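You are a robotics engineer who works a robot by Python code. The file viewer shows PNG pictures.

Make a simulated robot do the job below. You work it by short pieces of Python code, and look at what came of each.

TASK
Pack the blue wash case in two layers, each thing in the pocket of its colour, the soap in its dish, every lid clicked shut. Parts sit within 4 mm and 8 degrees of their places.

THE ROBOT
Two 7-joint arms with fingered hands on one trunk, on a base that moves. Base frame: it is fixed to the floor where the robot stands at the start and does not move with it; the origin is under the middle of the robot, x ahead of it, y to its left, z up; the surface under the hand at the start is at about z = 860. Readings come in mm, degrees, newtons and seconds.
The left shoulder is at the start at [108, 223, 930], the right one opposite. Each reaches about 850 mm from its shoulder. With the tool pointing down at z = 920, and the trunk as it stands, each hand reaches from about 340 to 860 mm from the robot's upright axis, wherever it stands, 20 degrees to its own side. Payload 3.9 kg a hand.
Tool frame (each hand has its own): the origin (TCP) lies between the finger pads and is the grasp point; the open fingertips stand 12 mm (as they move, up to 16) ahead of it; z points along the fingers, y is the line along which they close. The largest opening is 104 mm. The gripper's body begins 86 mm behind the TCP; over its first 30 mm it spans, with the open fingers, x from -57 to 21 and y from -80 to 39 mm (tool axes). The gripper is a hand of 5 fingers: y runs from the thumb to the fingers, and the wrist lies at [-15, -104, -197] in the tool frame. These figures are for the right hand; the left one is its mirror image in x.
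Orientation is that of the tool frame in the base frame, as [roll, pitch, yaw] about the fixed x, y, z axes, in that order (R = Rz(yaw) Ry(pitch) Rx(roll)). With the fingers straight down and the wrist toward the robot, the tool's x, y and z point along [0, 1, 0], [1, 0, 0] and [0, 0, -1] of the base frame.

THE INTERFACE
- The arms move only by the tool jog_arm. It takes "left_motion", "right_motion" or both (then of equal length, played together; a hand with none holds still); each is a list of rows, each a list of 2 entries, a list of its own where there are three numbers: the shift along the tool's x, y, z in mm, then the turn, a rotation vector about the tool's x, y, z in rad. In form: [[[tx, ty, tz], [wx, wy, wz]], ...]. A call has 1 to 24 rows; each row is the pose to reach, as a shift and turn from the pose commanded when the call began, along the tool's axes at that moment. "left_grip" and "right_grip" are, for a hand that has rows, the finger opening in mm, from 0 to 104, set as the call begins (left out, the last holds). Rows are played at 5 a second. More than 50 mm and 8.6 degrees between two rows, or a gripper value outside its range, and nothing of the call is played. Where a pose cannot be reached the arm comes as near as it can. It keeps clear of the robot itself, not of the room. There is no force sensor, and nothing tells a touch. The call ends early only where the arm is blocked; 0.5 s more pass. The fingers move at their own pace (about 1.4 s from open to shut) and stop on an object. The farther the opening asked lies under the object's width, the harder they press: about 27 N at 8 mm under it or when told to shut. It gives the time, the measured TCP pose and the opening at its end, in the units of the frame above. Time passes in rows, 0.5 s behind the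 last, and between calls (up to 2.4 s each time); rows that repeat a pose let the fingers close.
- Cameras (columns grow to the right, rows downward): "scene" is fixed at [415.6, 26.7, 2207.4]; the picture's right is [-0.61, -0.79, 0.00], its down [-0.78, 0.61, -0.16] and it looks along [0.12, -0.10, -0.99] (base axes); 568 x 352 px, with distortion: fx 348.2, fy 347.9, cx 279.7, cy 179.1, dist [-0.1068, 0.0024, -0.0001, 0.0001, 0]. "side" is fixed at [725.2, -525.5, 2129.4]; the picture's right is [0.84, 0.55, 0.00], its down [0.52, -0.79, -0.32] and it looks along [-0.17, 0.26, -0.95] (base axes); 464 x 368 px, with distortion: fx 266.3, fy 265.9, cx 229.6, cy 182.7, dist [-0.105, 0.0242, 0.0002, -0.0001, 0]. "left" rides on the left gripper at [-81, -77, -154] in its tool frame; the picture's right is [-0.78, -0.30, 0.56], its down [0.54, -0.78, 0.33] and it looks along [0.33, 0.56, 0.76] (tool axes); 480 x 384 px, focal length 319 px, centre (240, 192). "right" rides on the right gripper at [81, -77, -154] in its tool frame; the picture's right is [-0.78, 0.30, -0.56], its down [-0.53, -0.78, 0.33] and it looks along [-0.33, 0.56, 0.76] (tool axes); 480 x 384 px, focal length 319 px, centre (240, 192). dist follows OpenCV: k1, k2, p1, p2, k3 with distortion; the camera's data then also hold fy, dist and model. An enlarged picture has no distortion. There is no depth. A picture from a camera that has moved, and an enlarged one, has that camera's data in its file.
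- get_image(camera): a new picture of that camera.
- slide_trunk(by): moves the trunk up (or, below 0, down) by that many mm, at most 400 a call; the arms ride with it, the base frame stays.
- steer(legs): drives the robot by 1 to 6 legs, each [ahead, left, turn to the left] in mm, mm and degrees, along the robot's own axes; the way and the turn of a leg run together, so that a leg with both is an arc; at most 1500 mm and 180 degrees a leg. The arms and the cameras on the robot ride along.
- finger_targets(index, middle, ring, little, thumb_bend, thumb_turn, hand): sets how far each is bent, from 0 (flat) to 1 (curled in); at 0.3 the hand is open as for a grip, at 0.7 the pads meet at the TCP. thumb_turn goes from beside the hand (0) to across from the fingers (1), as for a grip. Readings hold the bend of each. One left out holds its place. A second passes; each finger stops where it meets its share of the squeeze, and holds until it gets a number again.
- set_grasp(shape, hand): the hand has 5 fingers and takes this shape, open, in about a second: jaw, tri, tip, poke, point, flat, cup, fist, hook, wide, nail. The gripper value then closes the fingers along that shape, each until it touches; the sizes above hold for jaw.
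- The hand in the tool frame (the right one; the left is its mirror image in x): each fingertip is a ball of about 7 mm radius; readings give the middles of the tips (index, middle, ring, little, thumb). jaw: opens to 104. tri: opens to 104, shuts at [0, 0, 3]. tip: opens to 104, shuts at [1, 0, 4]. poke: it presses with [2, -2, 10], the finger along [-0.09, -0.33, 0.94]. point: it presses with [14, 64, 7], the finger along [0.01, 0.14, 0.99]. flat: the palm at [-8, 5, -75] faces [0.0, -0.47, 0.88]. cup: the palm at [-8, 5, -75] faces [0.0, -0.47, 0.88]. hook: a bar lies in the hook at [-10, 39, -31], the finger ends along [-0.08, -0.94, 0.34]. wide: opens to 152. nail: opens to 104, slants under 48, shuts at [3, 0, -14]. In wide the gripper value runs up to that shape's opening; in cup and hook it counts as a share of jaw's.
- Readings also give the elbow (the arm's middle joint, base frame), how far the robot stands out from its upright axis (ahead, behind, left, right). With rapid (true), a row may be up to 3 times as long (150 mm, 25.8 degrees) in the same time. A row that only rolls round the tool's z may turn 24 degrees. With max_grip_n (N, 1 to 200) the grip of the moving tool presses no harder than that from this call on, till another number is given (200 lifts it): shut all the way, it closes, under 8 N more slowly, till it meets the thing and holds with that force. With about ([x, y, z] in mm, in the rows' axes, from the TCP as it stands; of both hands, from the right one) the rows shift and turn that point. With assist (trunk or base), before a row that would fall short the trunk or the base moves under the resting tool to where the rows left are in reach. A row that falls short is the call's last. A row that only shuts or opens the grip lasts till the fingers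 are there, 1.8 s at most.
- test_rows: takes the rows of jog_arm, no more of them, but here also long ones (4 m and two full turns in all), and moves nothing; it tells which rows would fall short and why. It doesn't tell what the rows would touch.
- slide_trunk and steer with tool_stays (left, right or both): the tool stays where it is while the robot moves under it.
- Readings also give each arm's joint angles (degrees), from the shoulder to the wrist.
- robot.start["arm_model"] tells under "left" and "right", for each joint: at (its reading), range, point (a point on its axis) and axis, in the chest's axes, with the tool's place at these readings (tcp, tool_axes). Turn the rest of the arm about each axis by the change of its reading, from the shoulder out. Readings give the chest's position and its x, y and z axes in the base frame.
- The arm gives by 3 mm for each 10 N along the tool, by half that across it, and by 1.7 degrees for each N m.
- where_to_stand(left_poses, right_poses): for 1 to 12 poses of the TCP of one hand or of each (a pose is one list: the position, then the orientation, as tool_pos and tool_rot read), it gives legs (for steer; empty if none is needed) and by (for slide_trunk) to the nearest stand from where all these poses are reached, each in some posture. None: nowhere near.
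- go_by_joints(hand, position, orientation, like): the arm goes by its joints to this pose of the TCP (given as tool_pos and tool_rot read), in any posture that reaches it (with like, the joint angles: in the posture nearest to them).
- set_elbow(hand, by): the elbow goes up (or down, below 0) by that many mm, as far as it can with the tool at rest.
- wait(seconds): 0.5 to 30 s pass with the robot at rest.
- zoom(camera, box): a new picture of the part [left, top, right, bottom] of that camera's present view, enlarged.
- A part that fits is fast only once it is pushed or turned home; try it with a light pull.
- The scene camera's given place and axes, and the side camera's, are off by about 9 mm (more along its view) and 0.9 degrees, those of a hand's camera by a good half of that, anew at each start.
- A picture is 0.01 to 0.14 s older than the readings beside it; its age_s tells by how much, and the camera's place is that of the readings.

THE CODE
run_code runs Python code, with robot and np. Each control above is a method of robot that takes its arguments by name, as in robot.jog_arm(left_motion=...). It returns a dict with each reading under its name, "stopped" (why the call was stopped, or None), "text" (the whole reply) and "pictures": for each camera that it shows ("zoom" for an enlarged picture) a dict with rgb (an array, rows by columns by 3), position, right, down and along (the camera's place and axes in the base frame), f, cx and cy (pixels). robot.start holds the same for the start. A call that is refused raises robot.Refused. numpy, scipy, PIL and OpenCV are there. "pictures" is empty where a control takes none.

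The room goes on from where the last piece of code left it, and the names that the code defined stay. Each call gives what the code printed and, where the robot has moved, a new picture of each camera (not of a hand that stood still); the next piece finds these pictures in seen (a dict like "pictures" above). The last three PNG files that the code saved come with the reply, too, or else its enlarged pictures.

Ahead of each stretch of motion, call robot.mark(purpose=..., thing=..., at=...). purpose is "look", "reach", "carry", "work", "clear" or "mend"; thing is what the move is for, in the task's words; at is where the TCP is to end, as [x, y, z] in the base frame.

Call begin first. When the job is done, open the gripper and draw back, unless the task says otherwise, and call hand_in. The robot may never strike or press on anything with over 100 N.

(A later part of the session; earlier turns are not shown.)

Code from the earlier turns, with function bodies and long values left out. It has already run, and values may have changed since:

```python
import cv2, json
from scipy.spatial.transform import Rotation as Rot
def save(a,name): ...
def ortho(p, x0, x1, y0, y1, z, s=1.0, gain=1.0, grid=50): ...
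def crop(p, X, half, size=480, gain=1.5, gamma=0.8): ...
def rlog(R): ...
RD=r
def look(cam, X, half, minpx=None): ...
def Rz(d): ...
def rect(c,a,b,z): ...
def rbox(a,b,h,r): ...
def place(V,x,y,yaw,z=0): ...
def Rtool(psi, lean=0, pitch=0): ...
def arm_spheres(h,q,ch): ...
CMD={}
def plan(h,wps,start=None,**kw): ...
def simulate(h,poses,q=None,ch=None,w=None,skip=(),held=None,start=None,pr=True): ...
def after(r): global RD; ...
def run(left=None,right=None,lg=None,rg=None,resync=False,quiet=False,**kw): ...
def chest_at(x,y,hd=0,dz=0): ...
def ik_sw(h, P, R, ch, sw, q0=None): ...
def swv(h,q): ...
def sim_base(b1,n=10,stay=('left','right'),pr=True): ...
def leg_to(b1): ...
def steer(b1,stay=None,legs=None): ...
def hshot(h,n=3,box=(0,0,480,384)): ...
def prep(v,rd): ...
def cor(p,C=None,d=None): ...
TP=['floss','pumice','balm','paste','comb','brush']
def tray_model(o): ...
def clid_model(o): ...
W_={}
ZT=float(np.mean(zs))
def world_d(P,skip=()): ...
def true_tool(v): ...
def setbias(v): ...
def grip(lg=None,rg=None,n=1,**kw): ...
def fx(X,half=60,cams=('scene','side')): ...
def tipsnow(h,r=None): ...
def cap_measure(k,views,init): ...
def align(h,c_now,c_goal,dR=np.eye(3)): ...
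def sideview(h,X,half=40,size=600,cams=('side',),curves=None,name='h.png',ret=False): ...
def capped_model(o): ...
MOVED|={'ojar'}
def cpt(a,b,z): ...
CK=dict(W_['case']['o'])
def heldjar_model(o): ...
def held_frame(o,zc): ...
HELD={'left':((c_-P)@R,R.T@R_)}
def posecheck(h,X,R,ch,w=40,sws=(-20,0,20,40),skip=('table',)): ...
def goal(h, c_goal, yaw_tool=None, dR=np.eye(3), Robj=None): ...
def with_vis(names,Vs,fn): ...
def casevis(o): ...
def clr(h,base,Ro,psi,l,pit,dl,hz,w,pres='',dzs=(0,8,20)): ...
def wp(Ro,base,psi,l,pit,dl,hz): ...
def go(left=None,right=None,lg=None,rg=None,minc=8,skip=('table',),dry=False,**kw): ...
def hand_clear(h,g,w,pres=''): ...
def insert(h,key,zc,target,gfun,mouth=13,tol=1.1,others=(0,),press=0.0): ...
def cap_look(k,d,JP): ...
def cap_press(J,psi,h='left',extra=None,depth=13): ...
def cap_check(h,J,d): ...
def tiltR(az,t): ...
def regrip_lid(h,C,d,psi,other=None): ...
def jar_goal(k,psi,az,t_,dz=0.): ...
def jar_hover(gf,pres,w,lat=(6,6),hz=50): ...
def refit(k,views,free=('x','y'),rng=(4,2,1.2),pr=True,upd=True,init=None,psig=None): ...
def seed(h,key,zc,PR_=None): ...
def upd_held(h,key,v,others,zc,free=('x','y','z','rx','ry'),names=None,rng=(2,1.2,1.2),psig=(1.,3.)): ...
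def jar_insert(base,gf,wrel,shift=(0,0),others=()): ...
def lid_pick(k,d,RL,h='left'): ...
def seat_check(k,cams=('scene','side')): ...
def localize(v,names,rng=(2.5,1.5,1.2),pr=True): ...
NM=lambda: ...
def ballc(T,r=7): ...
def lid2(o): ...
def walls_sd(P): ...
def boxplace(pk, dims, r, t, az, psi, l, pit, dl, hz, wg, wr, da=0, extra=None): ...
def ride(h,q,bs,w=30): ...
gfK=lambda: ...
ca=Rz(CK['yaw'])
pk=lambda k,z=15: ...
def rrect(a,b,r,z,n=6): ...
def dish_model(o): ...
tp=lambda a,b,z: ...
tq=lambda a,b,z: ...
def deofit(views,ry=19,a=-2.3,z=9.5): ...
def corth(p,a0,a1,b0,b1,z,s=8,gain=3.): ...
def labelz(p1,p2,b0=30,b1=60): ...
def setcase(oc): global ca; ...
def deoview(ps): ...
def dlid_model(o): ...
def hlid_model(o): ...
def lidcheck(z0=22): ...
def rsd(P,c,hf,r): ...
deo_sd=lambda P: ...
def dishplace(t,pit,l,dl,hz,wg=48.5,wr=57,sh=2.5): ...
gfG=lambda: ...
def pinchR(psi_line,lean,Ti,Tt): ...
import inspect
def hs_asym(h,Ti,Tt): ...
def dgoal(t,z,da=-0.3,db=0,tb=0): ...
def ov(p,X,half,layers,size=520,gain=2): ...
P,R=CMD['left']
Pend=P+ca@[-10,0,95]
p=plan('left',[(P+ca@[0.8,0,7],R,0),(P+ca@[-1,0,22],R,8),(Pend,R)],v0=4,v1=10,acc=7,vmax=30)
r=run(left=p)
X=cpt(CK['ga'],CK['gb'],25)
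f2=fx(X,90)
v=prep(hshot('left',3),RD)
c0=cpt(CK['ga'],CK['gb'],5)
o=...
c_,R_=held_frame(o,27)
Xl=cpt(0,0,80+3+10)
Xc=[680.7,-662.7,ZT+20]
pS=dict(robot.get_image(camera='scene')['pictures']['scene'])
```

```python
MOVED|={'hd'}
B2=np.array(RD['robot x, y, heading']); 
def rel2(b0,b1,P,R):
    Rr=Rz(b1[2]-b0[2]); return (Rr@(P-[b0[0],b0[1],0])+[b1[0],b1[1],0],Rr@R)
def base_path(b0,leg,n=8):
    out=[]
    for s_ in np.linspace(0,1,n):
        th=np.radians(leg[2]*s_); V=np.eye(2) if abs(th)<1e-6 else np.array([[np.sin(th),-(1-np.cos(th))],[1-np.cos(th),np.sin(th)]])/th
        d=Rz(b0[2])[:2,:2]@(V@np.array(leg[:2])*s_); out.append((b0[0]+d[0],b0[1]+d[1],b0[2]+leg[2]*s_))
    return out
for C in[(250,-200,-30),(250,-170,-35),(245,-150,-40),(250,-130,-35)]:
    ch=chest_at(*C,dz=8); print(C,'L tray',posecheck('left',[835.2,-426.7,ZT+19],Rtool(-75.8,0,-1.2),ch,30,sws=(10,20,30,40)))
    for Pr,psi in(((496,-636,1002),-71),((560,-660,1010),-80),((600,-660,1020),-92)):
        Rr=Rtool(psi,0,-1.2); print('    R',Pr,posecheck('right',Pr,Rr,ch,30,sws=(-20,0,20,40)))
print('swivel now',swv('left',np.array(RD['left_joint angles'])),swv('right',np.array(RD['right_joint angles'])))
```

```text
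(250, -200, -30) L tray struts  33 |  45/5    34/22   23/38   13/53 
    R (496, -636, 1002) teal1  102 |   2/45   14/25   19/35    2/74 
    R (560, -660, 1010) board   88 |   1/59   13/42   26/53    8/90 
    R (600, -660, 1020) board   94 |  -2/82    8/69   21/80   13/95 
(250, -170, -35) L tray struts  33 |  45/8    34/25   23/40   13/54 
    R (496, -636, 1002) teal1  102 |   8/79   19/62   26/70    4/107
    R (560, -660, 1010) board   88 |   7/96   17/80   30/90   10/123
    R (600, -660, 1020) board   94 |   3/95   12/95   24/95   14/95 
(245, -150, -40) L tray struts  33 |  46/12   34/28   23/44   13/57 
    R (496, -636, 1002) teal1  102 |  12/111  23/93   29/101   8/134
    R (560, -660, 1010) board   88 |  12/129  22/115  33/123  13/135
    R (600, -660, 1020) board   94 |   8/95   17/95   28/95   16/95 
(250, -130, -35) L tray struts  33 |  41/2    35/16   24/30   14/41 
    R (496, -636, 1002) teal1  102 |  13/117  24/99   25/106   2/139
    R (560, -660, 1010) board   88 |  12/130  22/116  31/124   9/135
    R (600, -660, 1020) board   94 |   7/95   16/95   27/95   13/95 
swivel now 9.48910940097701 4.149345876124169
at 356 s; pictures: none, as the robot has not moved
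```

```python
C=(245,-150,-40); Rt=Rtool(-75.8,0,-1.2); Ph=np.array([815,-420,985.])
Pb,Rb=rel2(C,B2,Ph,Rt); print(Pb.round(0))
p=plan('left',[([830,400,1020],Rtool(-15,0,0),80),([800,100,1010],Rtool(-45,0,-1),80),(Pb,Rb)],v0=14,v1=10)
s=simulate('left',p,w=60); print('sw',swv('left',s['q']))
leg=leg_to(C); bs=base_path(B2,leg); print(leg,np.round(bs))
for sw in(10,20,30,40):
    q=ik_sw('left',Pb,Rb,chest_at(*B2,dz=8),sw); print(sw,q.round(0),arm_spheres('left',q,chest_at(*B2,dz=8))[1][3].round(0),ride('left',q,[tuple(np.round(b).astype(int).tolist()) for b in bs[::2]+[bs[-1]]]))
sim_base(C,stay=('right',));
```

```text
[878. -58. 985.]
left rows 17 ikerr 0.2 jm 34 q [ 67.  34. -64.  76.  69. -59.  -0.] elb [ 647.  280. 1149.] | hand-wallB 24@16, arm-wallL 44@3, hand-caseN 51@0, hand-caseF 54@0, hand-wallL 61@0
sw -21.216141448309944
[73.2, -137.5, -19.6] [[ 251.    5.  -20.]
 [ 253.  -17.  -23.]
 [ 255.  -39.  -26.]
 [ 255.  -62.  -29.]
 [ 254.  -84.  -32.]
 [ 252. -106.  -34.]
 [ 249. -128.  -37.]
 [ 245. -150.  -40.]]
10 [  89.   37. -101.   76.   90.  -40.    4.] [ 660.  284. 1239.] (251, 5, -20): arm-wallB 80 hand-wallB 23 | (255, -39, -26): arm-wallB 71 hand-wallB 24 | (254, -84, -32): arm-wallB 74 hand-wallB 37 | (249, -128, -37): arm-board 69 hand-board 39 | (245, -150, -40): arm-board 52 hand-board 19
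20 [  96.   35. -114.   76.   99.  -33.    3.] [ 661.  274. 1272.] (251, 5, -20): arm-wallB 80 hand-wallB 23 | (255, -39, -26): arm-wallB 71 hand-wallB 24 | (254, -84, -32): arm-wallB 74 hand-wallB 37 | (249, -128, -37): arm-wallB 85 hand-board 39 | (245, -150, -40): arm-board 73 hand-board 19
30 [ 102.   32. -126.   76.  109.  -27.    0.] [ 661.  261. 1300.] (251, 5, -20): arm-wallB 80 hand-wallB 23 | (255, -39, -26): arm-wallB 71 hand-wallB 24 | (254, -84, -32): arm-wallB 74 hand-wallB 37 | (249, -128, -37): arm-wallB 84 hand-board 39 | (245, -150, -40): arm-board 89 hand-board 19
40 [ 108.   28. -136.   76.  123.  -22.   -6.] [ 658.  243. 1325.] (251, 5, -20): arm-wallB 80 hand-wallB 23 | (255, -39, -26): arm-wallB 71 hand-wallB 24 | (254, -84, -32): arm-wallB 74 hand-wallB 37 | (249, -128, -37): arm-wallB 84 hand-board 39 | (245, -150, -40): arm-wallB 94 hand-board 19
left q [ 51.  90. -63.  75.  78. -39.  15.] err 0.0 jm 57 (np.float64(-86.58875871270963), 'hand-wallB') [1018.  114.  998.]
right q [  83.   43.  -91.  109. -135.   91.  -82.] err 0.0 jm 23 (np.float64(94.58569466462538), 'arm-wallR') [ 499. -635. 1000.]
at 356 s; pictures: none, as the robot has not moved
```

```python
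C=(250,-172,-35); Ph=np.array([800,-420,1040.]); Pb,Rb=rel2(C,B2,Ph,Rt); print(Pb.round(0))
leg=leg_to(C); bs=base_path(B2,leg,6)
def tray_pts(z0=-19):  # in a tool-like frame centred on the handle, world-aligned by yaw
    return np.array([[a,b,z0+z] for a in np.linspace(-64,64,5) for b in np.linspace(-103,103,7) for z in(0,10)])
for b in bs:
    P_,R_=rel2(C,b,Ph,Rt); V=P_+tray_pts()@Rz(14.2+b[2]-C[2]).T; D=world_d(V); k=sorted(D,key=lambda k:D[k].min())[:2]; print(np.round(b),P_.round(0),[(kk,round(D[kk].min())) for kk in k])
for sw in(-10,0,10,20,30):
    q=ik_sw('left',Pb,Rb,chest_at(*B2,dz=8),sw); print(sw,q.round(0),arm_spheres('left',q,chest_at(*B2,dz=8))[1][3].round(0),ride('left',q,[tuple(np.round(b).astype(int).tolist()) for b in bs[::2]+[bs[-1]]]))
    chC=chest_at(*C,dz=8); p2=plan('left',[([835,-427,985],Rt,30),([835,-427,882],Rt)],start=(Ph,Rt)); s2=simulate('left',p2,q=q,ch=chC,w=32,start=(Ph,Rt),skip=('table',)); print('    sw end',round(swv('left',s2['q'])))
p=plan('left',[([830,400,1030],Rtool(-15,0,0),80),([800,100,1040],Rtool(-45,0,-1),80),(Pb,Rb)],v0=14,v1=10)
s=simulate('left',p,w=60); print('sw',swv('left',s['q']))
```

```text
[ 846.  -96. 1040.]
[251.   5. -20.] [ 846.  -96. 1040.] [('wallB', 8), ('bar1', 113)]
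[254. -30. -23.] [ 843. -162. 1040.] [('wallB', 11), ('struts', 94)]
[256. -66. -26.] [ 837. -227. 1040.] [('wallB', 18), ('struts', 82)]
[ 256. -101.  -29.] [ 828. -292. 1040.] [('wallB', 28), ('struts', 68)]
[ 254. -137.  -32.] [ 816. -356. 1040.] [('wallB', 42), ('struts', 52)]
[ 250. -172.  -35.] [ 800. -420. 1040.] [('struts', 34), ('wallB', 59)]
-10 [ 81.  35. -78.  80.  79. -57.   4.] [ 661.  270. 1209.] (251, 5, -20): arm-wallB 103 hand-wallB 53 | (256, -66, -26): arm-wallB 95 hand-wallB 56 | (254, -137, -32): arm-board 58 hand-board 60 | (250, -172, -35): arm-board 28 hand-board 49
left rows 7 ikerr 0.1 jm 50 q [ 67.  27. -80.  60.  80. -42. -12.] elb [ 692.  -51. 1136.] | arm-board -27@6, hand-struts 32@6, hand-board 35@2, hand-wallB 53@3, arm-wallB 74@4
    sw end -10
0 [ 88.  35. -90.  80.  86. -51.   5.] [ 662.  273. 1241.] (251, 5, -20): arm-wallB 103 hand-wallB 53 | (256, -66, -26): arm-wallB 95 hand-wallB 56 | (254, -137, -32): arm-board 77 hand-board 60 | (250, -172, -35): arm-board 51 hand-board 49
left rows 7 ikerr 0.1 jm 50 q [ 73.  27. -91.  60.  88. -37. -11.] elb [ 699.  -54. 1159.] | arm-board -9@6, hand-struts 32@6, hand-board 35@2, hand-wallB 53@3, arm-wallB 74@4
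    sw end 0
10 [  96.   35. -102.   80.   93.  -44.    6.] [ 662.  270. 1274.] (251, 5, -20): arm-wallB 103 hand-wallB 53 | (256, -66, -26): arm-wallB 95 hand-wallB 56 | (254, -137, -32): arm-board 96 hand-board 60 | (250, -172, -35): arm-board 74 hand-board 49
left rows 7 ikerr 0.1 jm 45 q [  78.   27. -101.   60.   97.  -32.  -12.] elb [ 703.  -60. 1181.] | arm-board 8@6, hand-struts 32@6, hand-board 35@2, hand-wallB 53@3, arm-wallB 74@4
    sw end 10
20 [ 103.   33. -114.   80.  101.  -38.    4.] [ 660.  262. 1305.] (251, 5, -20): arm-wallB 103 hand-wallB 54 | (256, -66, -26): arm-wallB 95 hand-wallB 57 | (254, -137, -32): arm-wallB 101 hand-board 60 | (250, -172, -35): arm-board 95 hand-board 49
left rows 7 ikerr 0.1 jm 33 q [  82.   26. -111.   60.  105.  -28.  -13.] elb [ 705.  -67. 1200.] | arm-board 23@6, hand-struts 32@6, hand-board 35@2, hand-wallB 53@3, arm-wallB 74@4
    sw end 18
30 [ 109.   30. -125.   80.  111.  -31.    1.] [ 655.  249. 1334.] (251, 5, -20): arm-wallB 103 hand-wallB 53 | (256, -66, -26): arm-wallB 95 hand-wallB 56 | (254, -137, -32): arm-wallB 101 hand-board 60 | (250, -172, -35): arm-board 108 hand-board 49
left rows 7 ikerr 0.1 jm 22 q [  86.   24. -119.   60.  115.  -24.  -17.] elb [ 705.  -76. 1217.] | hand-struts 32@6, hand-board 35@2, arm-board 35@6, hand-wallB 53@3, arm-wallB 74@4
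    sw end 26
left rows 17 ikerr 0.2 jm 33 q [ 72.  31. -63.  80.  70. -66.   2.] elb [ 656.  260. 1167.] | arm-wallL 44@3, hand-wallB 51@0, hand-caseN 52@0, hand-caseF 55@0, hand-wallL 61@0
sw -23.327699031917923
at 356 s; pictures: none, as the robot has not moved
```

```python
Pb,Rb=rel2(C,B2,Ph+[-5,0,0],Rt)
p=plan('left',[([830,400,1030],Rtool(-15,0,0),80),([800,100,1040],Rtool(-45,0,-1),80),(Pb,Rb)],v0=14,v1=10)
robot.mark(purpose='reach',thing='tray (upper layer)',at=[835,-427,882])
r=robot.set_grasp(shape='tri',hand='left'); after(r); print(r['left_fingertips'],r['left_gripper_width'])
r=go(left=p,lg=34,max_grip_n=20); print(r['left_fingertips'],r['left_shape'],'sw',swv('left',np.array(r['left_joint angles'])))
```

```text
[[-8.9, 58.7, 3.7], [9.7, 54.8, 4.7], [25.4, -7.0, -55.0], [35.2, -8.1, -61.4], [-0.3, -57.8, 2.2]] 95.0
left rows 17 ikerr 0.2 jm 33 q [ 72.  32. -63.  81.  69. -66.   3.] elb [ 656.  261. 1166.] | hand-wallB 38@0, arm-wallL 44@3, hand-caseN 44@0, hand-caseF 50@0, hand-wallL 61@0
t 361.3 left [841.6, -98.6, 1036.8] err [ 0.8 -0.9 -3.2] [ 0.  -0.1  0.1] w 34.2 q [ 75.  33. -68.  81.  72. -63.   4.] elb [ 657.  266. 1181.] chest z 1247.9
[[-8.7, 23.2, 3.7], [9.7, 23.4, 4.3], [25.4, -7.0, -55.0], [35.2, -8.1, -61.4], [-0.9, -25.1, 2.7]] tri sw -18.623822779901985
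at 361 s; pictures: scene, left, side
```

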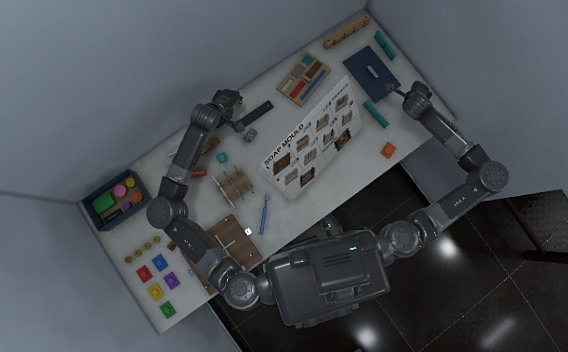

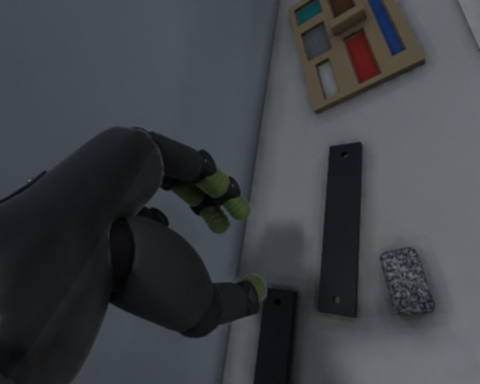

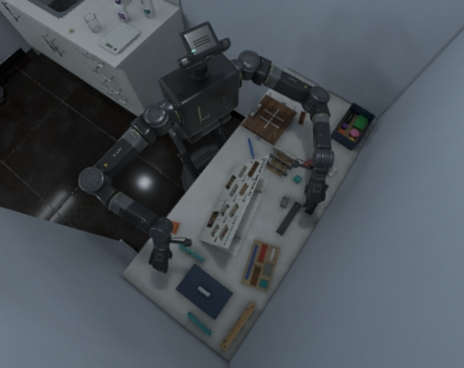

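```python
vT=prep(look('left',[835,-427,ZT+10],120),RD); vT2=prep(look('left',[835,-427,ZT+15],45),RD)
fc=fx(cpt(0,0,30),125)
save(np.hstack([cv2.resize(vT['rgb'],None,fx=1.5,fy=1.5),cv2.resize(vT2['rgb'],None,fx=1.5,fy=1.5)])*1.2,'h.png')
save(np.hstack([crop(cor(p),cpt(0,0,30),135,700,1.8)['rgb'] for p in fc]),'h2.png')
```

```text
at 361 s; pictures: h.png, h2.png
```

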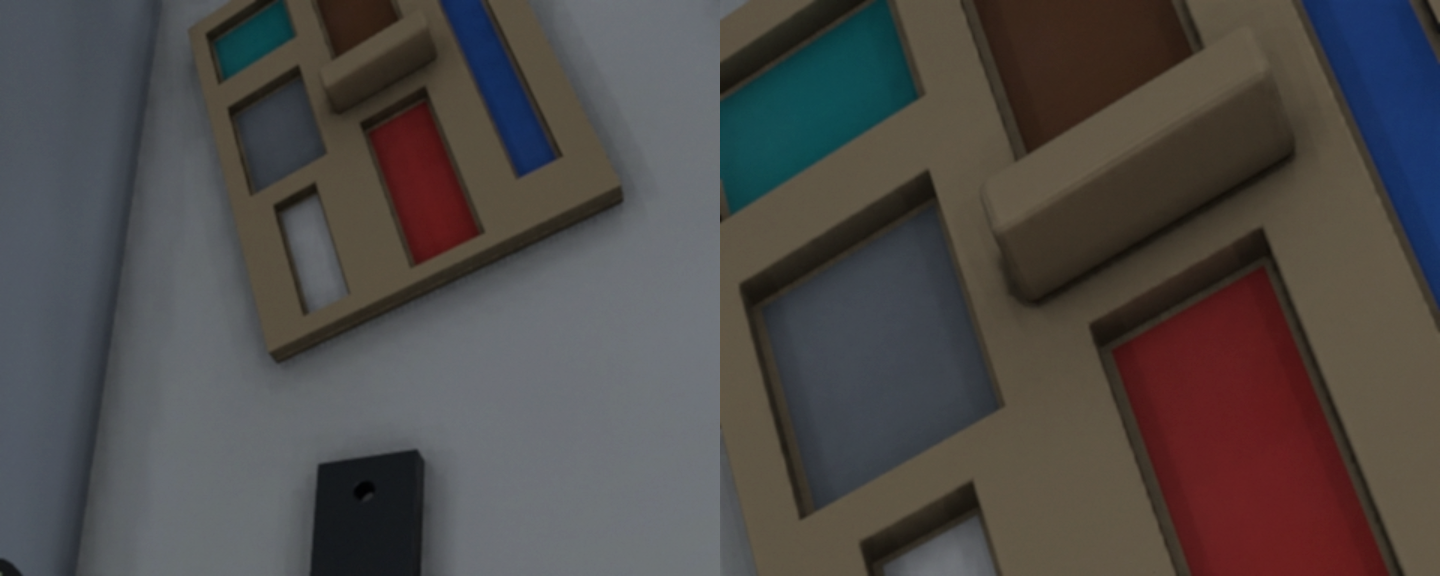

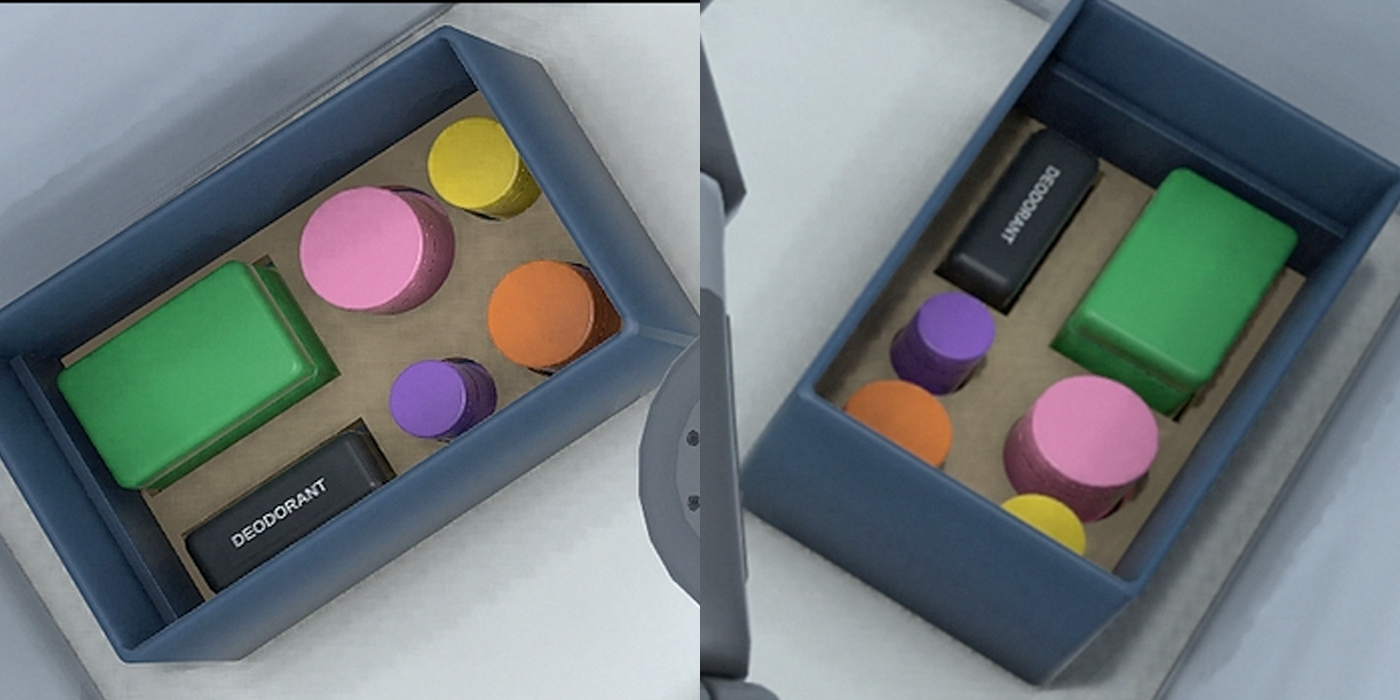

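```python
fT=fx([835,-427,ZT+10],120)
vM=prep(hshot('left',2),RD); localize(vM,['black2','black1','pumice','tray']); vT['d']=vM['d'].copy(); vT2['d']=vM['d'].copy()
oT=refit('tray',fT+[vT,vT2],free=('x','y','yaw','ha','hb','hh','h'),init=dict(hh=19,hb=14,ha=40),rng=(3,2,1.2,1.2))
def floors(o,z): return [('loop',place(rect((o[k+'a'],o[k+'b']),o[k+'w'],o[k+'l'],z),o['x'],o['y'],o['yaw'],o['z'])) for k in TP]
X=[835,-427,ZT+15]
save(np.hstack([ov(vT2,X,42,[(tray_model(oT),(255,0,0)),(floors(oT,3.5),(255,255,0))],800,1.6),ov(fT[0],X,110,[(tray_model(oT),(255,0,0))],800,1.3)]),'h.png')
```

```text
left loc ['black2', 'black1', 'pumice', 'tray'] n 1009 med 0.20 true [ 840.9  -98.4 1038.2] -cmd [ 0.  -0.7 -1.8] [ 0.2 -0.1 -0. ] -read [-0.7  0.2  1.4]
tray {'x': 835.3, 'y': -426.7, 'yaw': 14.2, 'ha': 37.9, 'hb': 15.5, 'hh': 15.2, 'h': 9.6} moved [0.1, -0.0, 0.0, -2.1, 1.5, -3.8, -0.0] n [954, 939, 590, 264] med 0.10 inl 0.86
at 361 s; pictures: h.png
```

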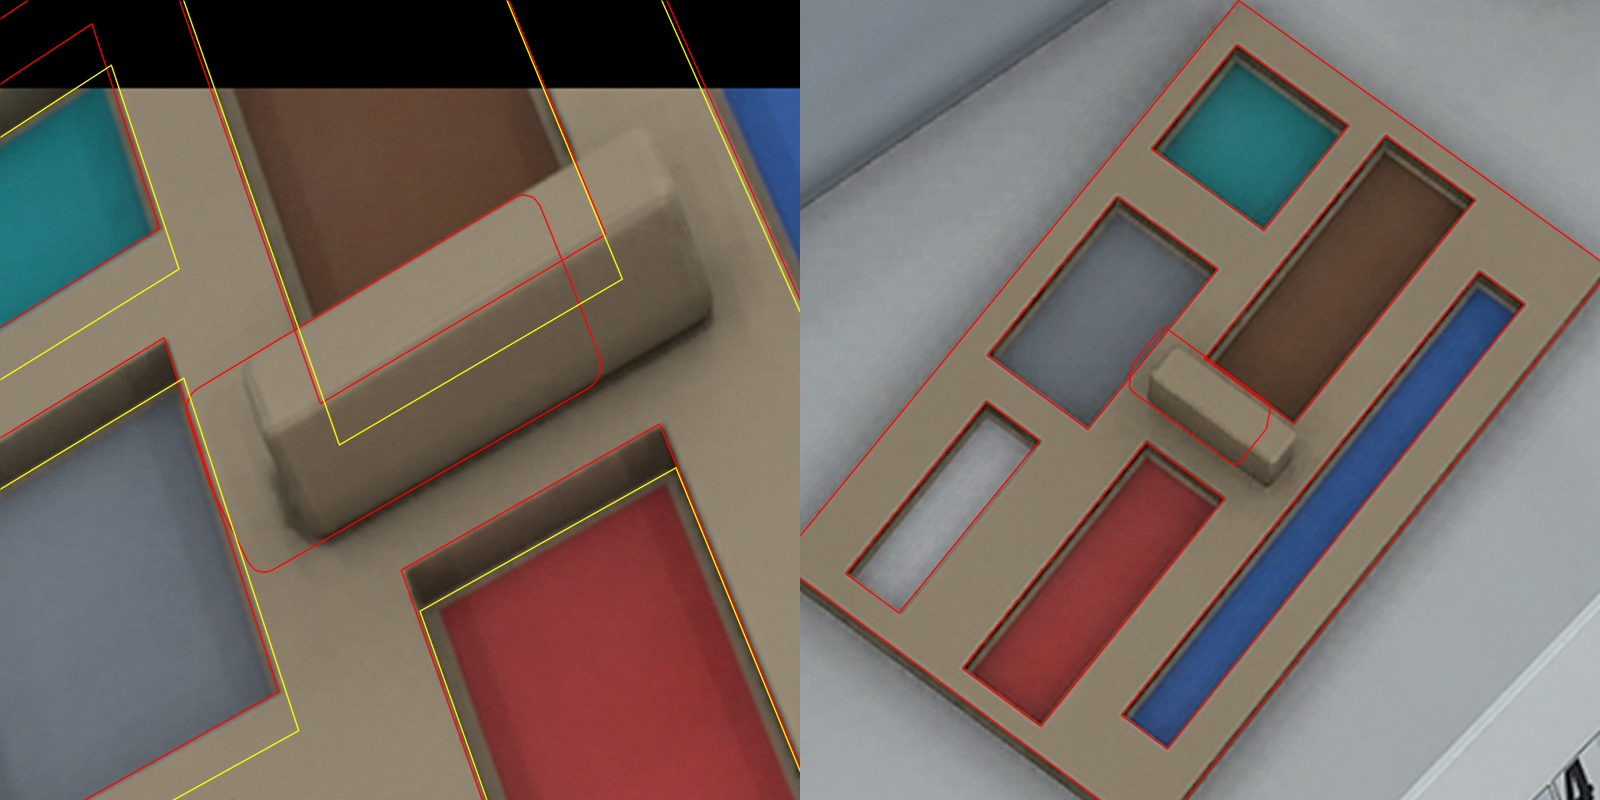

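```python
def tray_local(o):
    return [('hull',np.vstack([rect((0,0),o['a'],o['b'],0),rect((0,0),o['a'],o['b'],o['h'])]))]+[('loop',rect((o[k+'a'],o[k+'b']),o[k+'w'],o[k+'l'],o['h'])) for k in TP]+[('hull',rbox(o['ha'],o['hb'],o['hh'],1.5)+[o['hxa'],o['hxb'],o['h']])]
def tray_model(o):
    R=Rot.from_rotvec([o.get('rx',0),o.get('ry',0),0],degrees=True).as_matrix()@Rz(o['yaw']); zc=o.get('zc',20)
    return [(t,(V-[0,0,zc])@R.T+[o['x'],o['y'],o['z']+zc]) for t,V in tray_local(o)]
W_['tray']['mod']=tray_model; W_['tray']['o'].update(hxa=-8.2,hxb=1.7,ha=44,hb=12,hh=19,rx=0,ry=0,zc=20)
oT=refit('tray',fT+[vT,vT2],free=('ha','hb','hh','hxa','hxb'),rng=(2,1.2,1.2))
print(TP,W_['tray']['vis'])
save(np.hstack([ov(p,X,42,[(tray_model(oT)[-1:],(255,0,0))],600,1.6) for p in [vT2]+fT]),'h.png')
```

```text
tray {'ha': 42.7, 'hb': 11.3, 'hh': 18.2, 'hxa': -8.8, 'hxb': 1.9} moved [-1.3, -0.7, -0.8, -0.6, 0.2] n [980, 961, 610, 277] med 0.10 inl 0.87
['floss', 'pumice', 'balm', 'paste', 'comb', 'brush'] None
at 361 s; pictures: h.png
```

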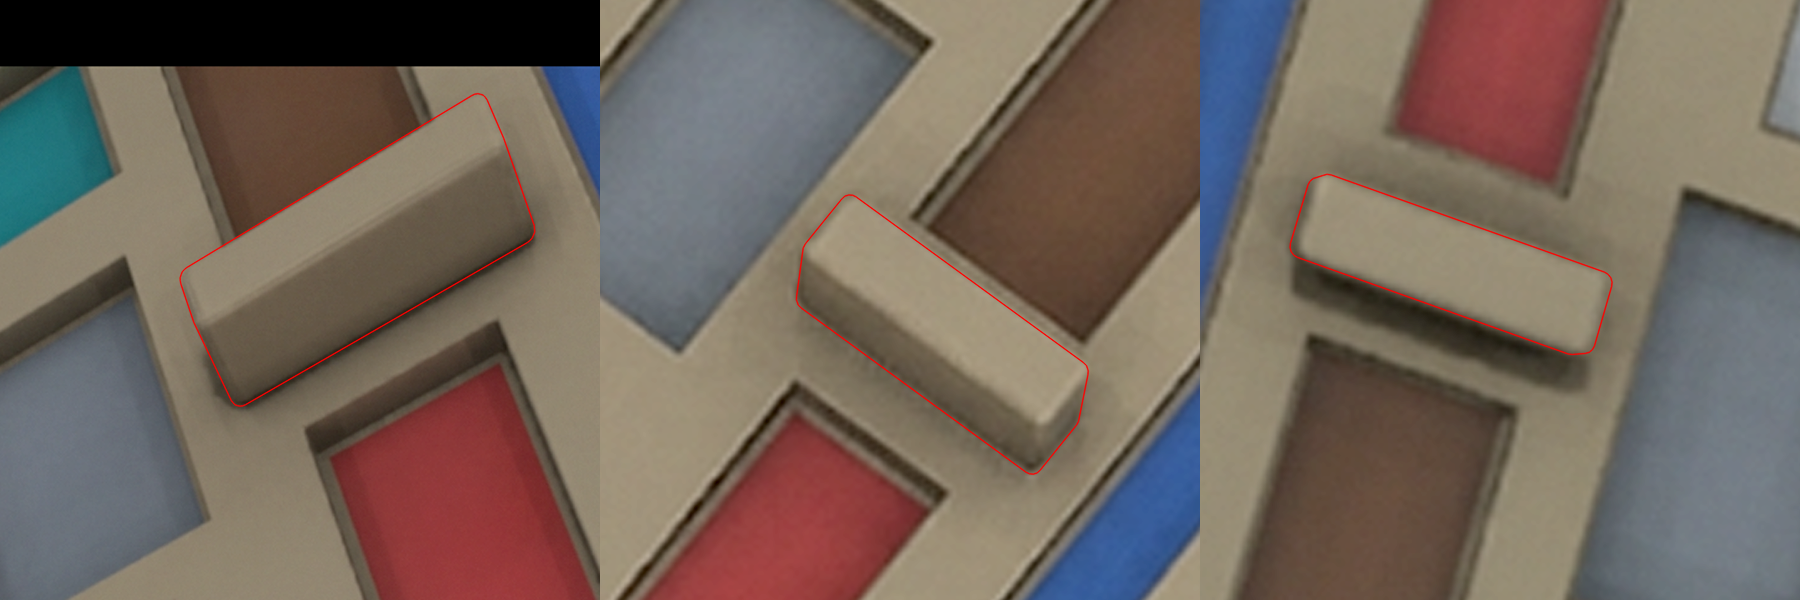

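```python
r=robot.set_elbow(hand='left',by=150); after(r); q=np.array(r['left_joint angles']); print(r['left_elbow'],r['left_tool_pos'],'sw',swv('left',q),r['stopped'])
print(ride('left',q,[tuple(np.round(b).astype(int).tolist()) for b in base_path(B2,leg_to(C),5)])); o_,ch_=sim_base(C,stay=('right',))
ok=swv('left',q)>15
if ok:
    r=steer(C,stay='right'); print('swL',swv('left',np.array(r['left_joint angles'])),r['left_elbow'],r['right_elbow'],r['right_joint angles'])
```

```text
[654.5, 250.3, 1332.2] [841.7, -97.8, 1037.9] sw 28.694440508268404 None
(251, 5, -20): arm-wallB 108 hand-wallB 58 | (255, -39, -24): arm-wallB 102 hand-wallB 58 | (256, -84, -28): arm-wallB 101 hand-wallB 65 | (254, -128, -31): arm-wallB 105 hand-board 63 | (250, -172, -35): arm-board 106 hand-board 50
left q [ 109.   30. -124.   81.  109.  -32.    3.] err 0.0 jm 23 (np.float64(56.032273155831675), 'hand-board') [ 796. -422. 1043.]
right q [  84.   49.  -93.  117. -134.   95.  -75.] err 0.0 jm 20 (np.float64(60.861739876764375), 'arm-wallR') [ 499. -635. 1000.]
base [253.0, -171.5, -34.7] stopped None chest [229.8, -156.5, 1246.9] out [645.0, 325.0, 453.0, 523.0] L [796.5, -417.3, 1037.3] R [498.8, -633.1, 1000.2]
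swL 28.69911930888203 [704.3, -29.2, 1331.9] [183.9, -682.3, 1214.7] [82.4, 49.6, -90.3, 117.3, -134.4, 96.1, -76.4]
at 367 s; pictures: scene, left, side
```

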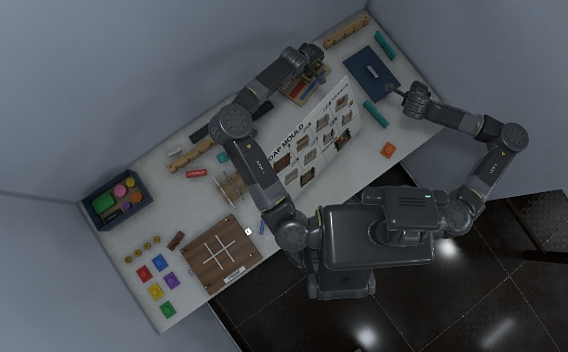

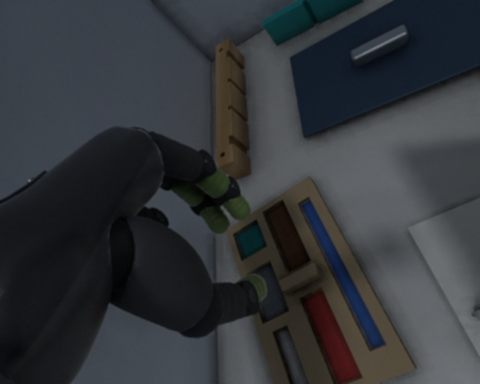

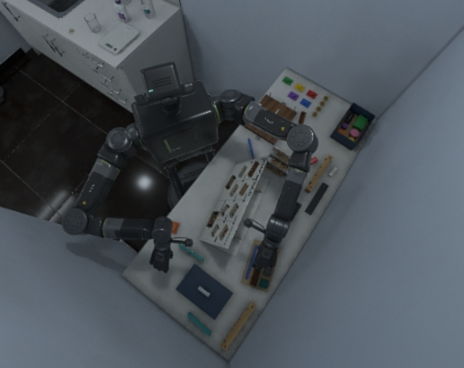

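```python
v=prep(hshot('left',3),RD); localize(v,['tray','clid']); setbias(v)
vL=prep(look('left',[680,-662,ZT+15],60),RD); vL['d']=v['d'].copy()
vL2=prep(look('left',[780,-595,ZT+8],45),RD); vL2['d']=v['d'].copy()
vR=prep(hshot('right',2),RD)
oL=W_['clid']['o']
save(np.hstack([ov(vL,[680,-662,ZT+20],45,[(clid_model(oL),(255,0,0))],700,2.2),crop(cor(vL2),[780,-595,ZT+8],40,700,2.2)['rgb']]),'h.png'); save(vR['rgb']*1.6,'h2.png')
```

```text
left loc ['tray', 'clid'] n 1152 med 0.11 true [ 797.3 -417.4 1038.9] -cmd [ 0.8 -0.1  1.6] [ 0.  -0.1 -0. ] -read [ 0.8 -0.1  1.6]
at 367 s; pictures: h.png, h2.png
```

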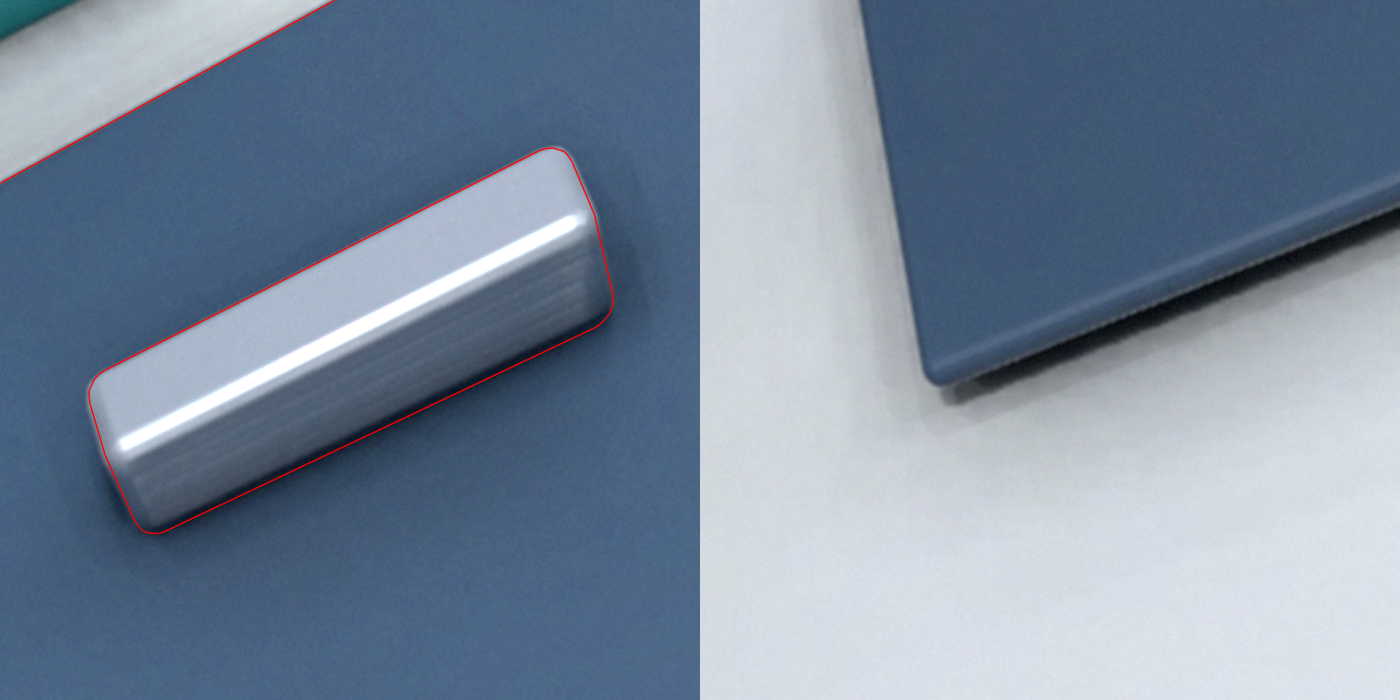

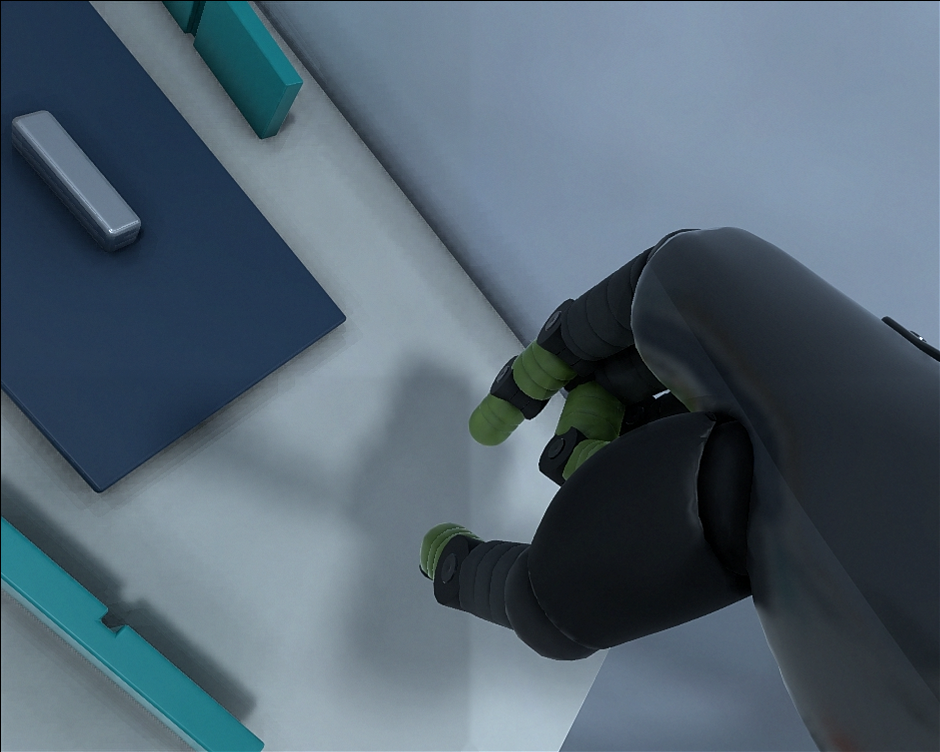

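```python
def tpt(a,b,z,o=None):
    o=o or W_['tray']['o']; return np.r_[(Rz(o['yaw'])@[a,b,0])[:2]+[o['x'],o['y']],o['z']+z]
Mtri=np.array([-0.2,-0.7,3.5]); Rt=Rtool(W_['tray']['o']['yaw']-90,0,-1.2); Pg=tpt(-1.5,1.8,20.5)-Rt@Mtri
p=plan('left',[(Pg+[0,0,100],Rt,35),(Pg,Rt)],v0=12,v1=6,acc=10,vmax=36)
r=go(left=p); print('sw',swv('left',np.array(r['left_joint angles'])))
v=prep(hshot('left',2),RD); localize(v,['tray','clid']); 
P,R=true_tool(v); print((((P+np.array(r['left_fingertips'])[[0,1,4]]@R.T)-tpt(0,0,0))@Rz(W_['tray']['o']['yaw'])).round(1))
save(v['rgb']*1.5,'h.png')
```

```text
left rows 8 ikerr 0.2 jm 23 q [  87.   24. -119.   62.  112.  -24.  -14.] elb [ 709.  -72. 1219.] | hand-board 32@3, hand-struts 34@7, arm-board 37@7, hand-wallB 54@4, arm-wallB 76@4
t 369.6 left [834.5, -425.9, 884.8] err [ 0.7 -0.  -0.3] [0.2 0.1 0. ] w 34.2 q [  86.   24. -118.   60.  112.  -25.  -14.] elb [ 704.  -69. 1218.] chest z 1249.8
sw 24.711674056280007
left loc ['tray', 'clid'] n 593 med 0.10 true [ 834.  -425.8  884.7] -cmd [ 0.2  0.1 -0.4] [0.1 0.1 0.1] -read [-0.5  0.1 -0.1]
[[ -9.8 -22.1  20.4]
 [  8.6 -22.3  19.7]
 [ -2.   26.2  20.4]]
at 370 s; pictures: scene, left, side, h.png
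```

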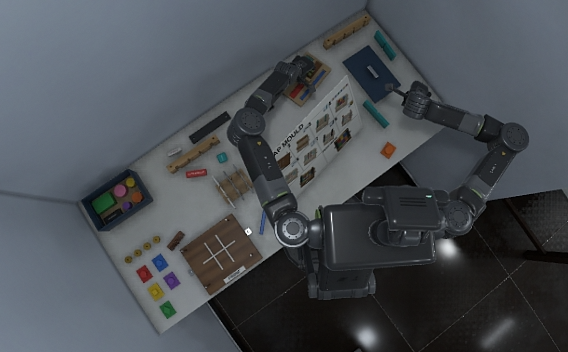

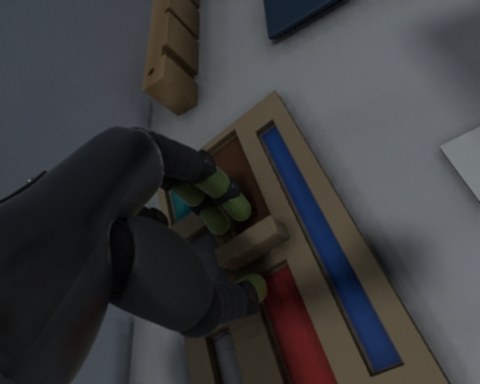

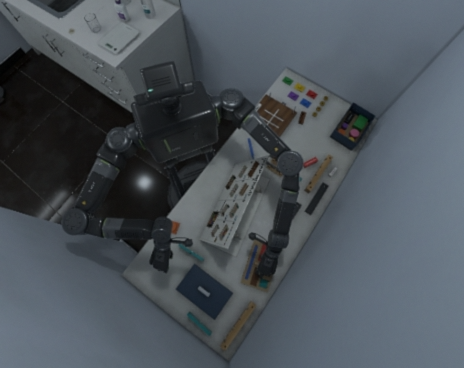

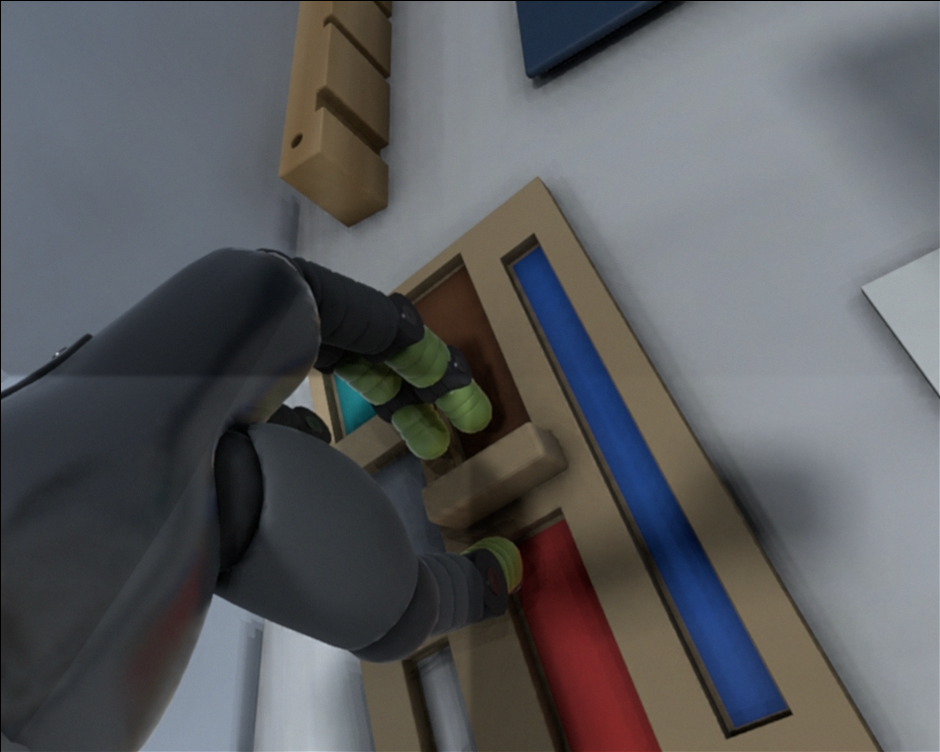

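```python
r=grip(lg=0,max_grip_n=20); print(r['left_fingertips'])
v=prep(hshot('left',2),RD); f2=fx(tpt(0,0,10),125)
localize(v,['clid']); o=refit('tray',f2+[v],free=('x','y','yaw'),rng=(3,2,1.2))
P,R=true_tool(v); print((((P+np.array(r['left_fingertips'])[[0,1,4]]@R.T)-tpt(0,0,0))@Rz(W_['tray']['o']['yaw'])).round(1))
save(v['rgb']*1.5,'h.png')
```

```text
t 371.1 left [834.8, -425.9, 885.3] err [ 1.  -0.   0.2] [0.2 0.1 0.1] w 6.4 q [  86.   24. -118.   61.  112.  -25.  -14.] elb [ 706.  -70. 1218.] chest z 1249.8
[[-9.2, 8.2, 3.9], [8.1, 8.5, 3.9], [25.2, -6.7, -56.4], [35.2, -8.1, -61.4], [-0.3, -14.5, 2.6]]
left loc ['clid'] n 53 med 0.00 true [ 834.5 -426.9  884.7] -cmd [ 0.7 -1.  -0.4] [0.1 0.1 0.1] -read [-0.3 -1.  -0.6]
tray {'x': 834.6, 'y': -424.7, 'yaw': 14.1} moved [-0.7, 2.0, -0.0] n [443, 591, 543] med 0.19 inl 0.87
[[ -9.9 -10.4  19.9]
 [  7.4 -10.7  19.9]
 [ -1.   12.3  20.7]]
at 371 s; pictures: scene, left, side, h.png
```

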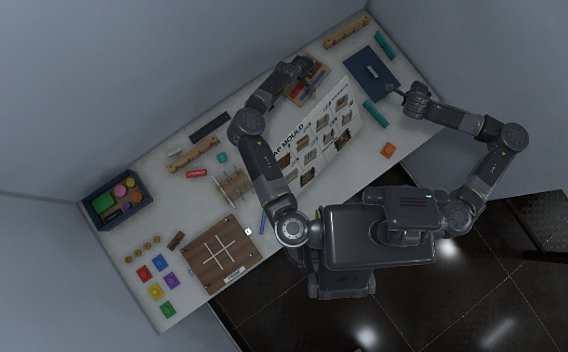

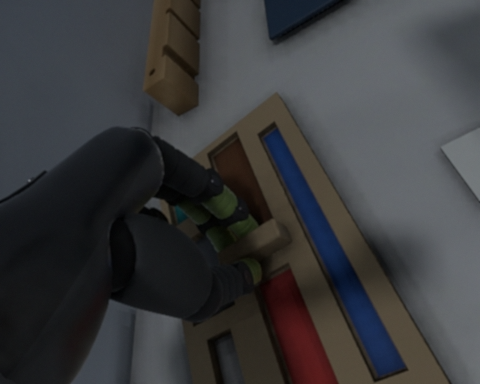

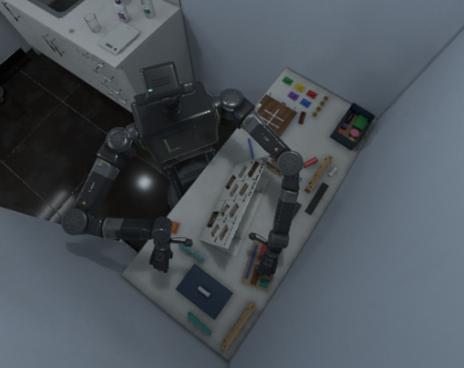

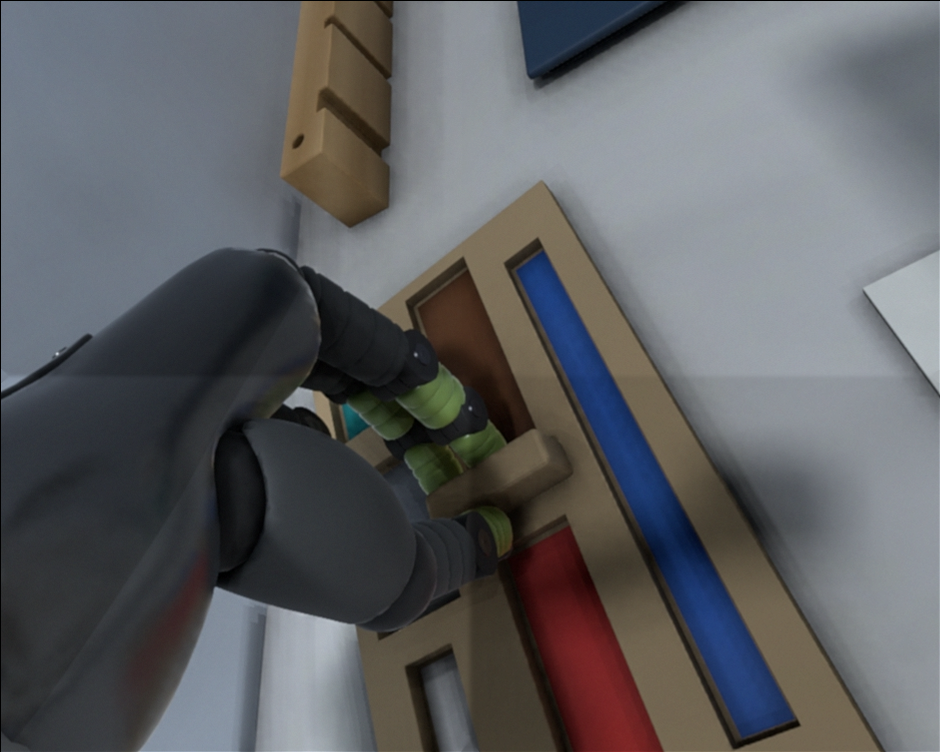

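```python
localize(v,['tray']); setbias(v); P,R=CMD['left']; c_,R_=held_frame(W_['tray']['o'],20); HELD['left']=((c_-P)@R,R.T@R_); MOVED|={'tray'}
LS=dict(x=702,y=254,yaw=-20,z=ZT); oT=W_['tray']['o']
def tp(k,z=14): return tpt(oT[k+'a'],oT[k+'b'],z,LS)
jobs=[('brush-136',[490,48,ZT+9],-136),('brush44',[490,48,ZT+9],44),('floss-13',[773,37,ZT+11],-13),('floss-103',[773,37,ZT+11],-103),('pum-76',[777,-105,ZT+13],-76.4),('pum14',[777,-105,ZT+13],13.6),('balm',[910.5,175,ZT+11],-11),('comb',[623,374,ZT+9],14),('paste',[785,155,ZT+14],-29),
 ('t-set',tpt(0,0,20,LS),-110),('t-brush',tp('brush'),-20),('t-floss',tp('floss'),-20),('t-pum-110',tp('pumice'),-110),('t-pum-20',tp('pumice'),-20),('t-balm',tp('balm'),-20),('t-comb',tp('comb'),-20),('t-lift70',tpt(0,0,20,LS),70),('t-lift70up',tpt(0,0,125,LS),70),('case86',cpt(0,0,60),86.2),('case86up',cpt(0,0,125),86.2),('case-4',cpt(-8,58,58),-3.8)]
for b in[(205,-15,-20),(250,5,-20),(225,-20,-12)]:
    ch=chest_at(*b,dz=8); print(b)
    for n,X_,psi in jobs: print('  ',n.ljust(10),posecheck('left',X_,Rtool(psi,0,-1.2),ch,24,sws=(-20,0,20,40)))
```

```text
left loc ['tray'] n 562 med 0.10 true [ 834.2 -426.   885.3] -cmd [ 0.4 -0.1  0.2] [0.1 0.1 0.1] -read [-0.6 -0.1 -0. ]
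(205, -15, -20)
   brush-136  board   49 |  23/59   23/70   23/70   -1/70 
   brush44    board   37 | -14/47   -8/47  -18/47  -26/47 
   floss-13   bar1    17 |  42/59   42/85   28/85    4/85 
   floss-103  bar1    15 |  43/86   46/102  25/102   0/102
   pum-76     black2  27 |  53/97   55/105  33/103  12/98 
   pum14      board    2 |  26/0    33/-3   30/-8   12/-15
   balm       bar1    -4 |  64/79   66/110  37/110   9/110
   comb       mould    4 |   1/67    2/70   12/54   20/61 
   paste      bar1    13 |  45/70   45/110  32/134  -2/134
   t-set      caseN   75 |  25/91   37/91   30/91    0/91 
   t-brush    mould   43 | -11/69  -11/69    7/61   23/69 
   t-floss    plateW  40 |  27/70   27/89   27/89  -12/89 
   t-pum-110  bar1    62 |  26/79   37/79   27/78    6/78 
   t-pum-20   bar1    66 |  35/69   35/86   34/91  -19/98 
   t-balm     caseN    7 |  45/73   45/82   45/82  -24/97 
   t-comb     mould   60 |  22/65   22/82   22/83  -25/97 
   t-lift70   mould   89 |   1/72   10/100  22/99   -3/100
   t-lift70up caseN  122 | -10/120   2/135  15/151 -12/156
   case86     wallB  -10 |  28/62   33/62   38/62   14/62 
   case86up   wallB  -10 |  21/62   26/62   33/62    6/62 
   case-4     caseN   18 |  37/30   37/30   37/30   12/30 
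(250, 5, -20)
   brush-136  board   49 |  16/54   16/70   16/70   -1/70 
   brush44    chest   11 | -15/13  -21/13  -29/13  -34/13 
   floss-13   bar1    17 |  35/51   35/85   26/85    4/85 
   floss-103  bar1    15 |  47/71   51/102  30/102   1/102
   pum-76     black2  27 |  54/99   54/108  31/108  10/108
   pum14      board    2 |  21/3    28/3    29/0    13/-6 
   balm       bar1    -4 |  60/71   61/110  34/110   6/110
   comb       mould    4 |   1/66    2/62    8/35   12/35 
   paste      bar1    13 |  35/66   35/102  29/115  -5/134
   t-set      caseN   75 |  28/91   42/79   33/81   -9/91 
   t-brush    mould   43 |  -9/69   -9/49    5/36   14/55 
   t-floss    plateW  40 |  19/64   19/77   19/89  -13/89 
   t-pum-110  bar1    62 |  29/79   42/79   30/78   -1/78 
   t-pum-20   bar1    66 |  25/66   25/61   25/62  -24/96 
   t-balm     caseN    7 | -18/73  -24/53  -14/51   28/73 
   t-comb     mould   60 |  13/73   13/58   13/60  -25/97 
   t-lift70   mould   89 |  -3/63    7/100  16/100  -3/100
   t-lift70up caseN  122 | -15/119  -2/115  13/131 -11/156
   case86     wallB  -10 |  18/62   24/62   33/62    4/62 
   case86up   wallB  -10 |  11/62   18/63   25/62   -5/62 
   case-4     caseN   18 |  60/30   60/30   54/30  -16/30 
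(225, -20, -12)
   brush-136  board   49 |  24/61   24/70   23/70    1/70 
   brush44    chest   32 | -15/34   -6/34  -16/34  -23/34 
   floss-13   bar1    17 |  45/62   45/85   28/85    8/85 
   floss-103  bar1    15 |  43/90   45/102  24/102   0/102
   pum-76     black2  27 |  44/96   46/103  33/101  11/96 
   pum14      board    2 |  28/-2   33/-5   29/-10  13/-17
   balm       bar1    -4 |  63/83   61/110  36/110  11/110
   comb       mould    4 |  -8/67   -9/68    5/49   21/58 
   paste      bar1    13 |  47/71   47/110  31/134   2/134
   t-set      caseN   75 |  25/91   37/91   28/91    4/91 
   t-brush    mould   43 |  24/69   24/65   24/59  -29/69 
   t-floss    plateW  40 |  29/71   29/89   26/89   -5/89 
   t-pum-110  bar1    62 |  26/79   37/78   26/78    6/78 
   t-pum-20   bar1    66 |  36/69   36/86   31/91   -7/98 
   t-balm     caseN    7 |  46/73   46/81   38/80   -8/97 
   t-comb     mould   60 |  23/68   23/80   23/84  -12/97 
   t-lift70   mould   89 |   1/73   10/100  23/100   1/99 
   t-lift70up caseN  122 | -10/121   2/136  17/153  -2/156
   case86     wallB  -10 |  29/62   33/62   34/62   15/62 
   case86up   wallB  -10 |  22/62   27/62   33/62   10/63 
   case-4     caseN   18 |  34/30   34/30   34/30   12/30
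at 371 s; pictures: none, as the robot has not moved
```

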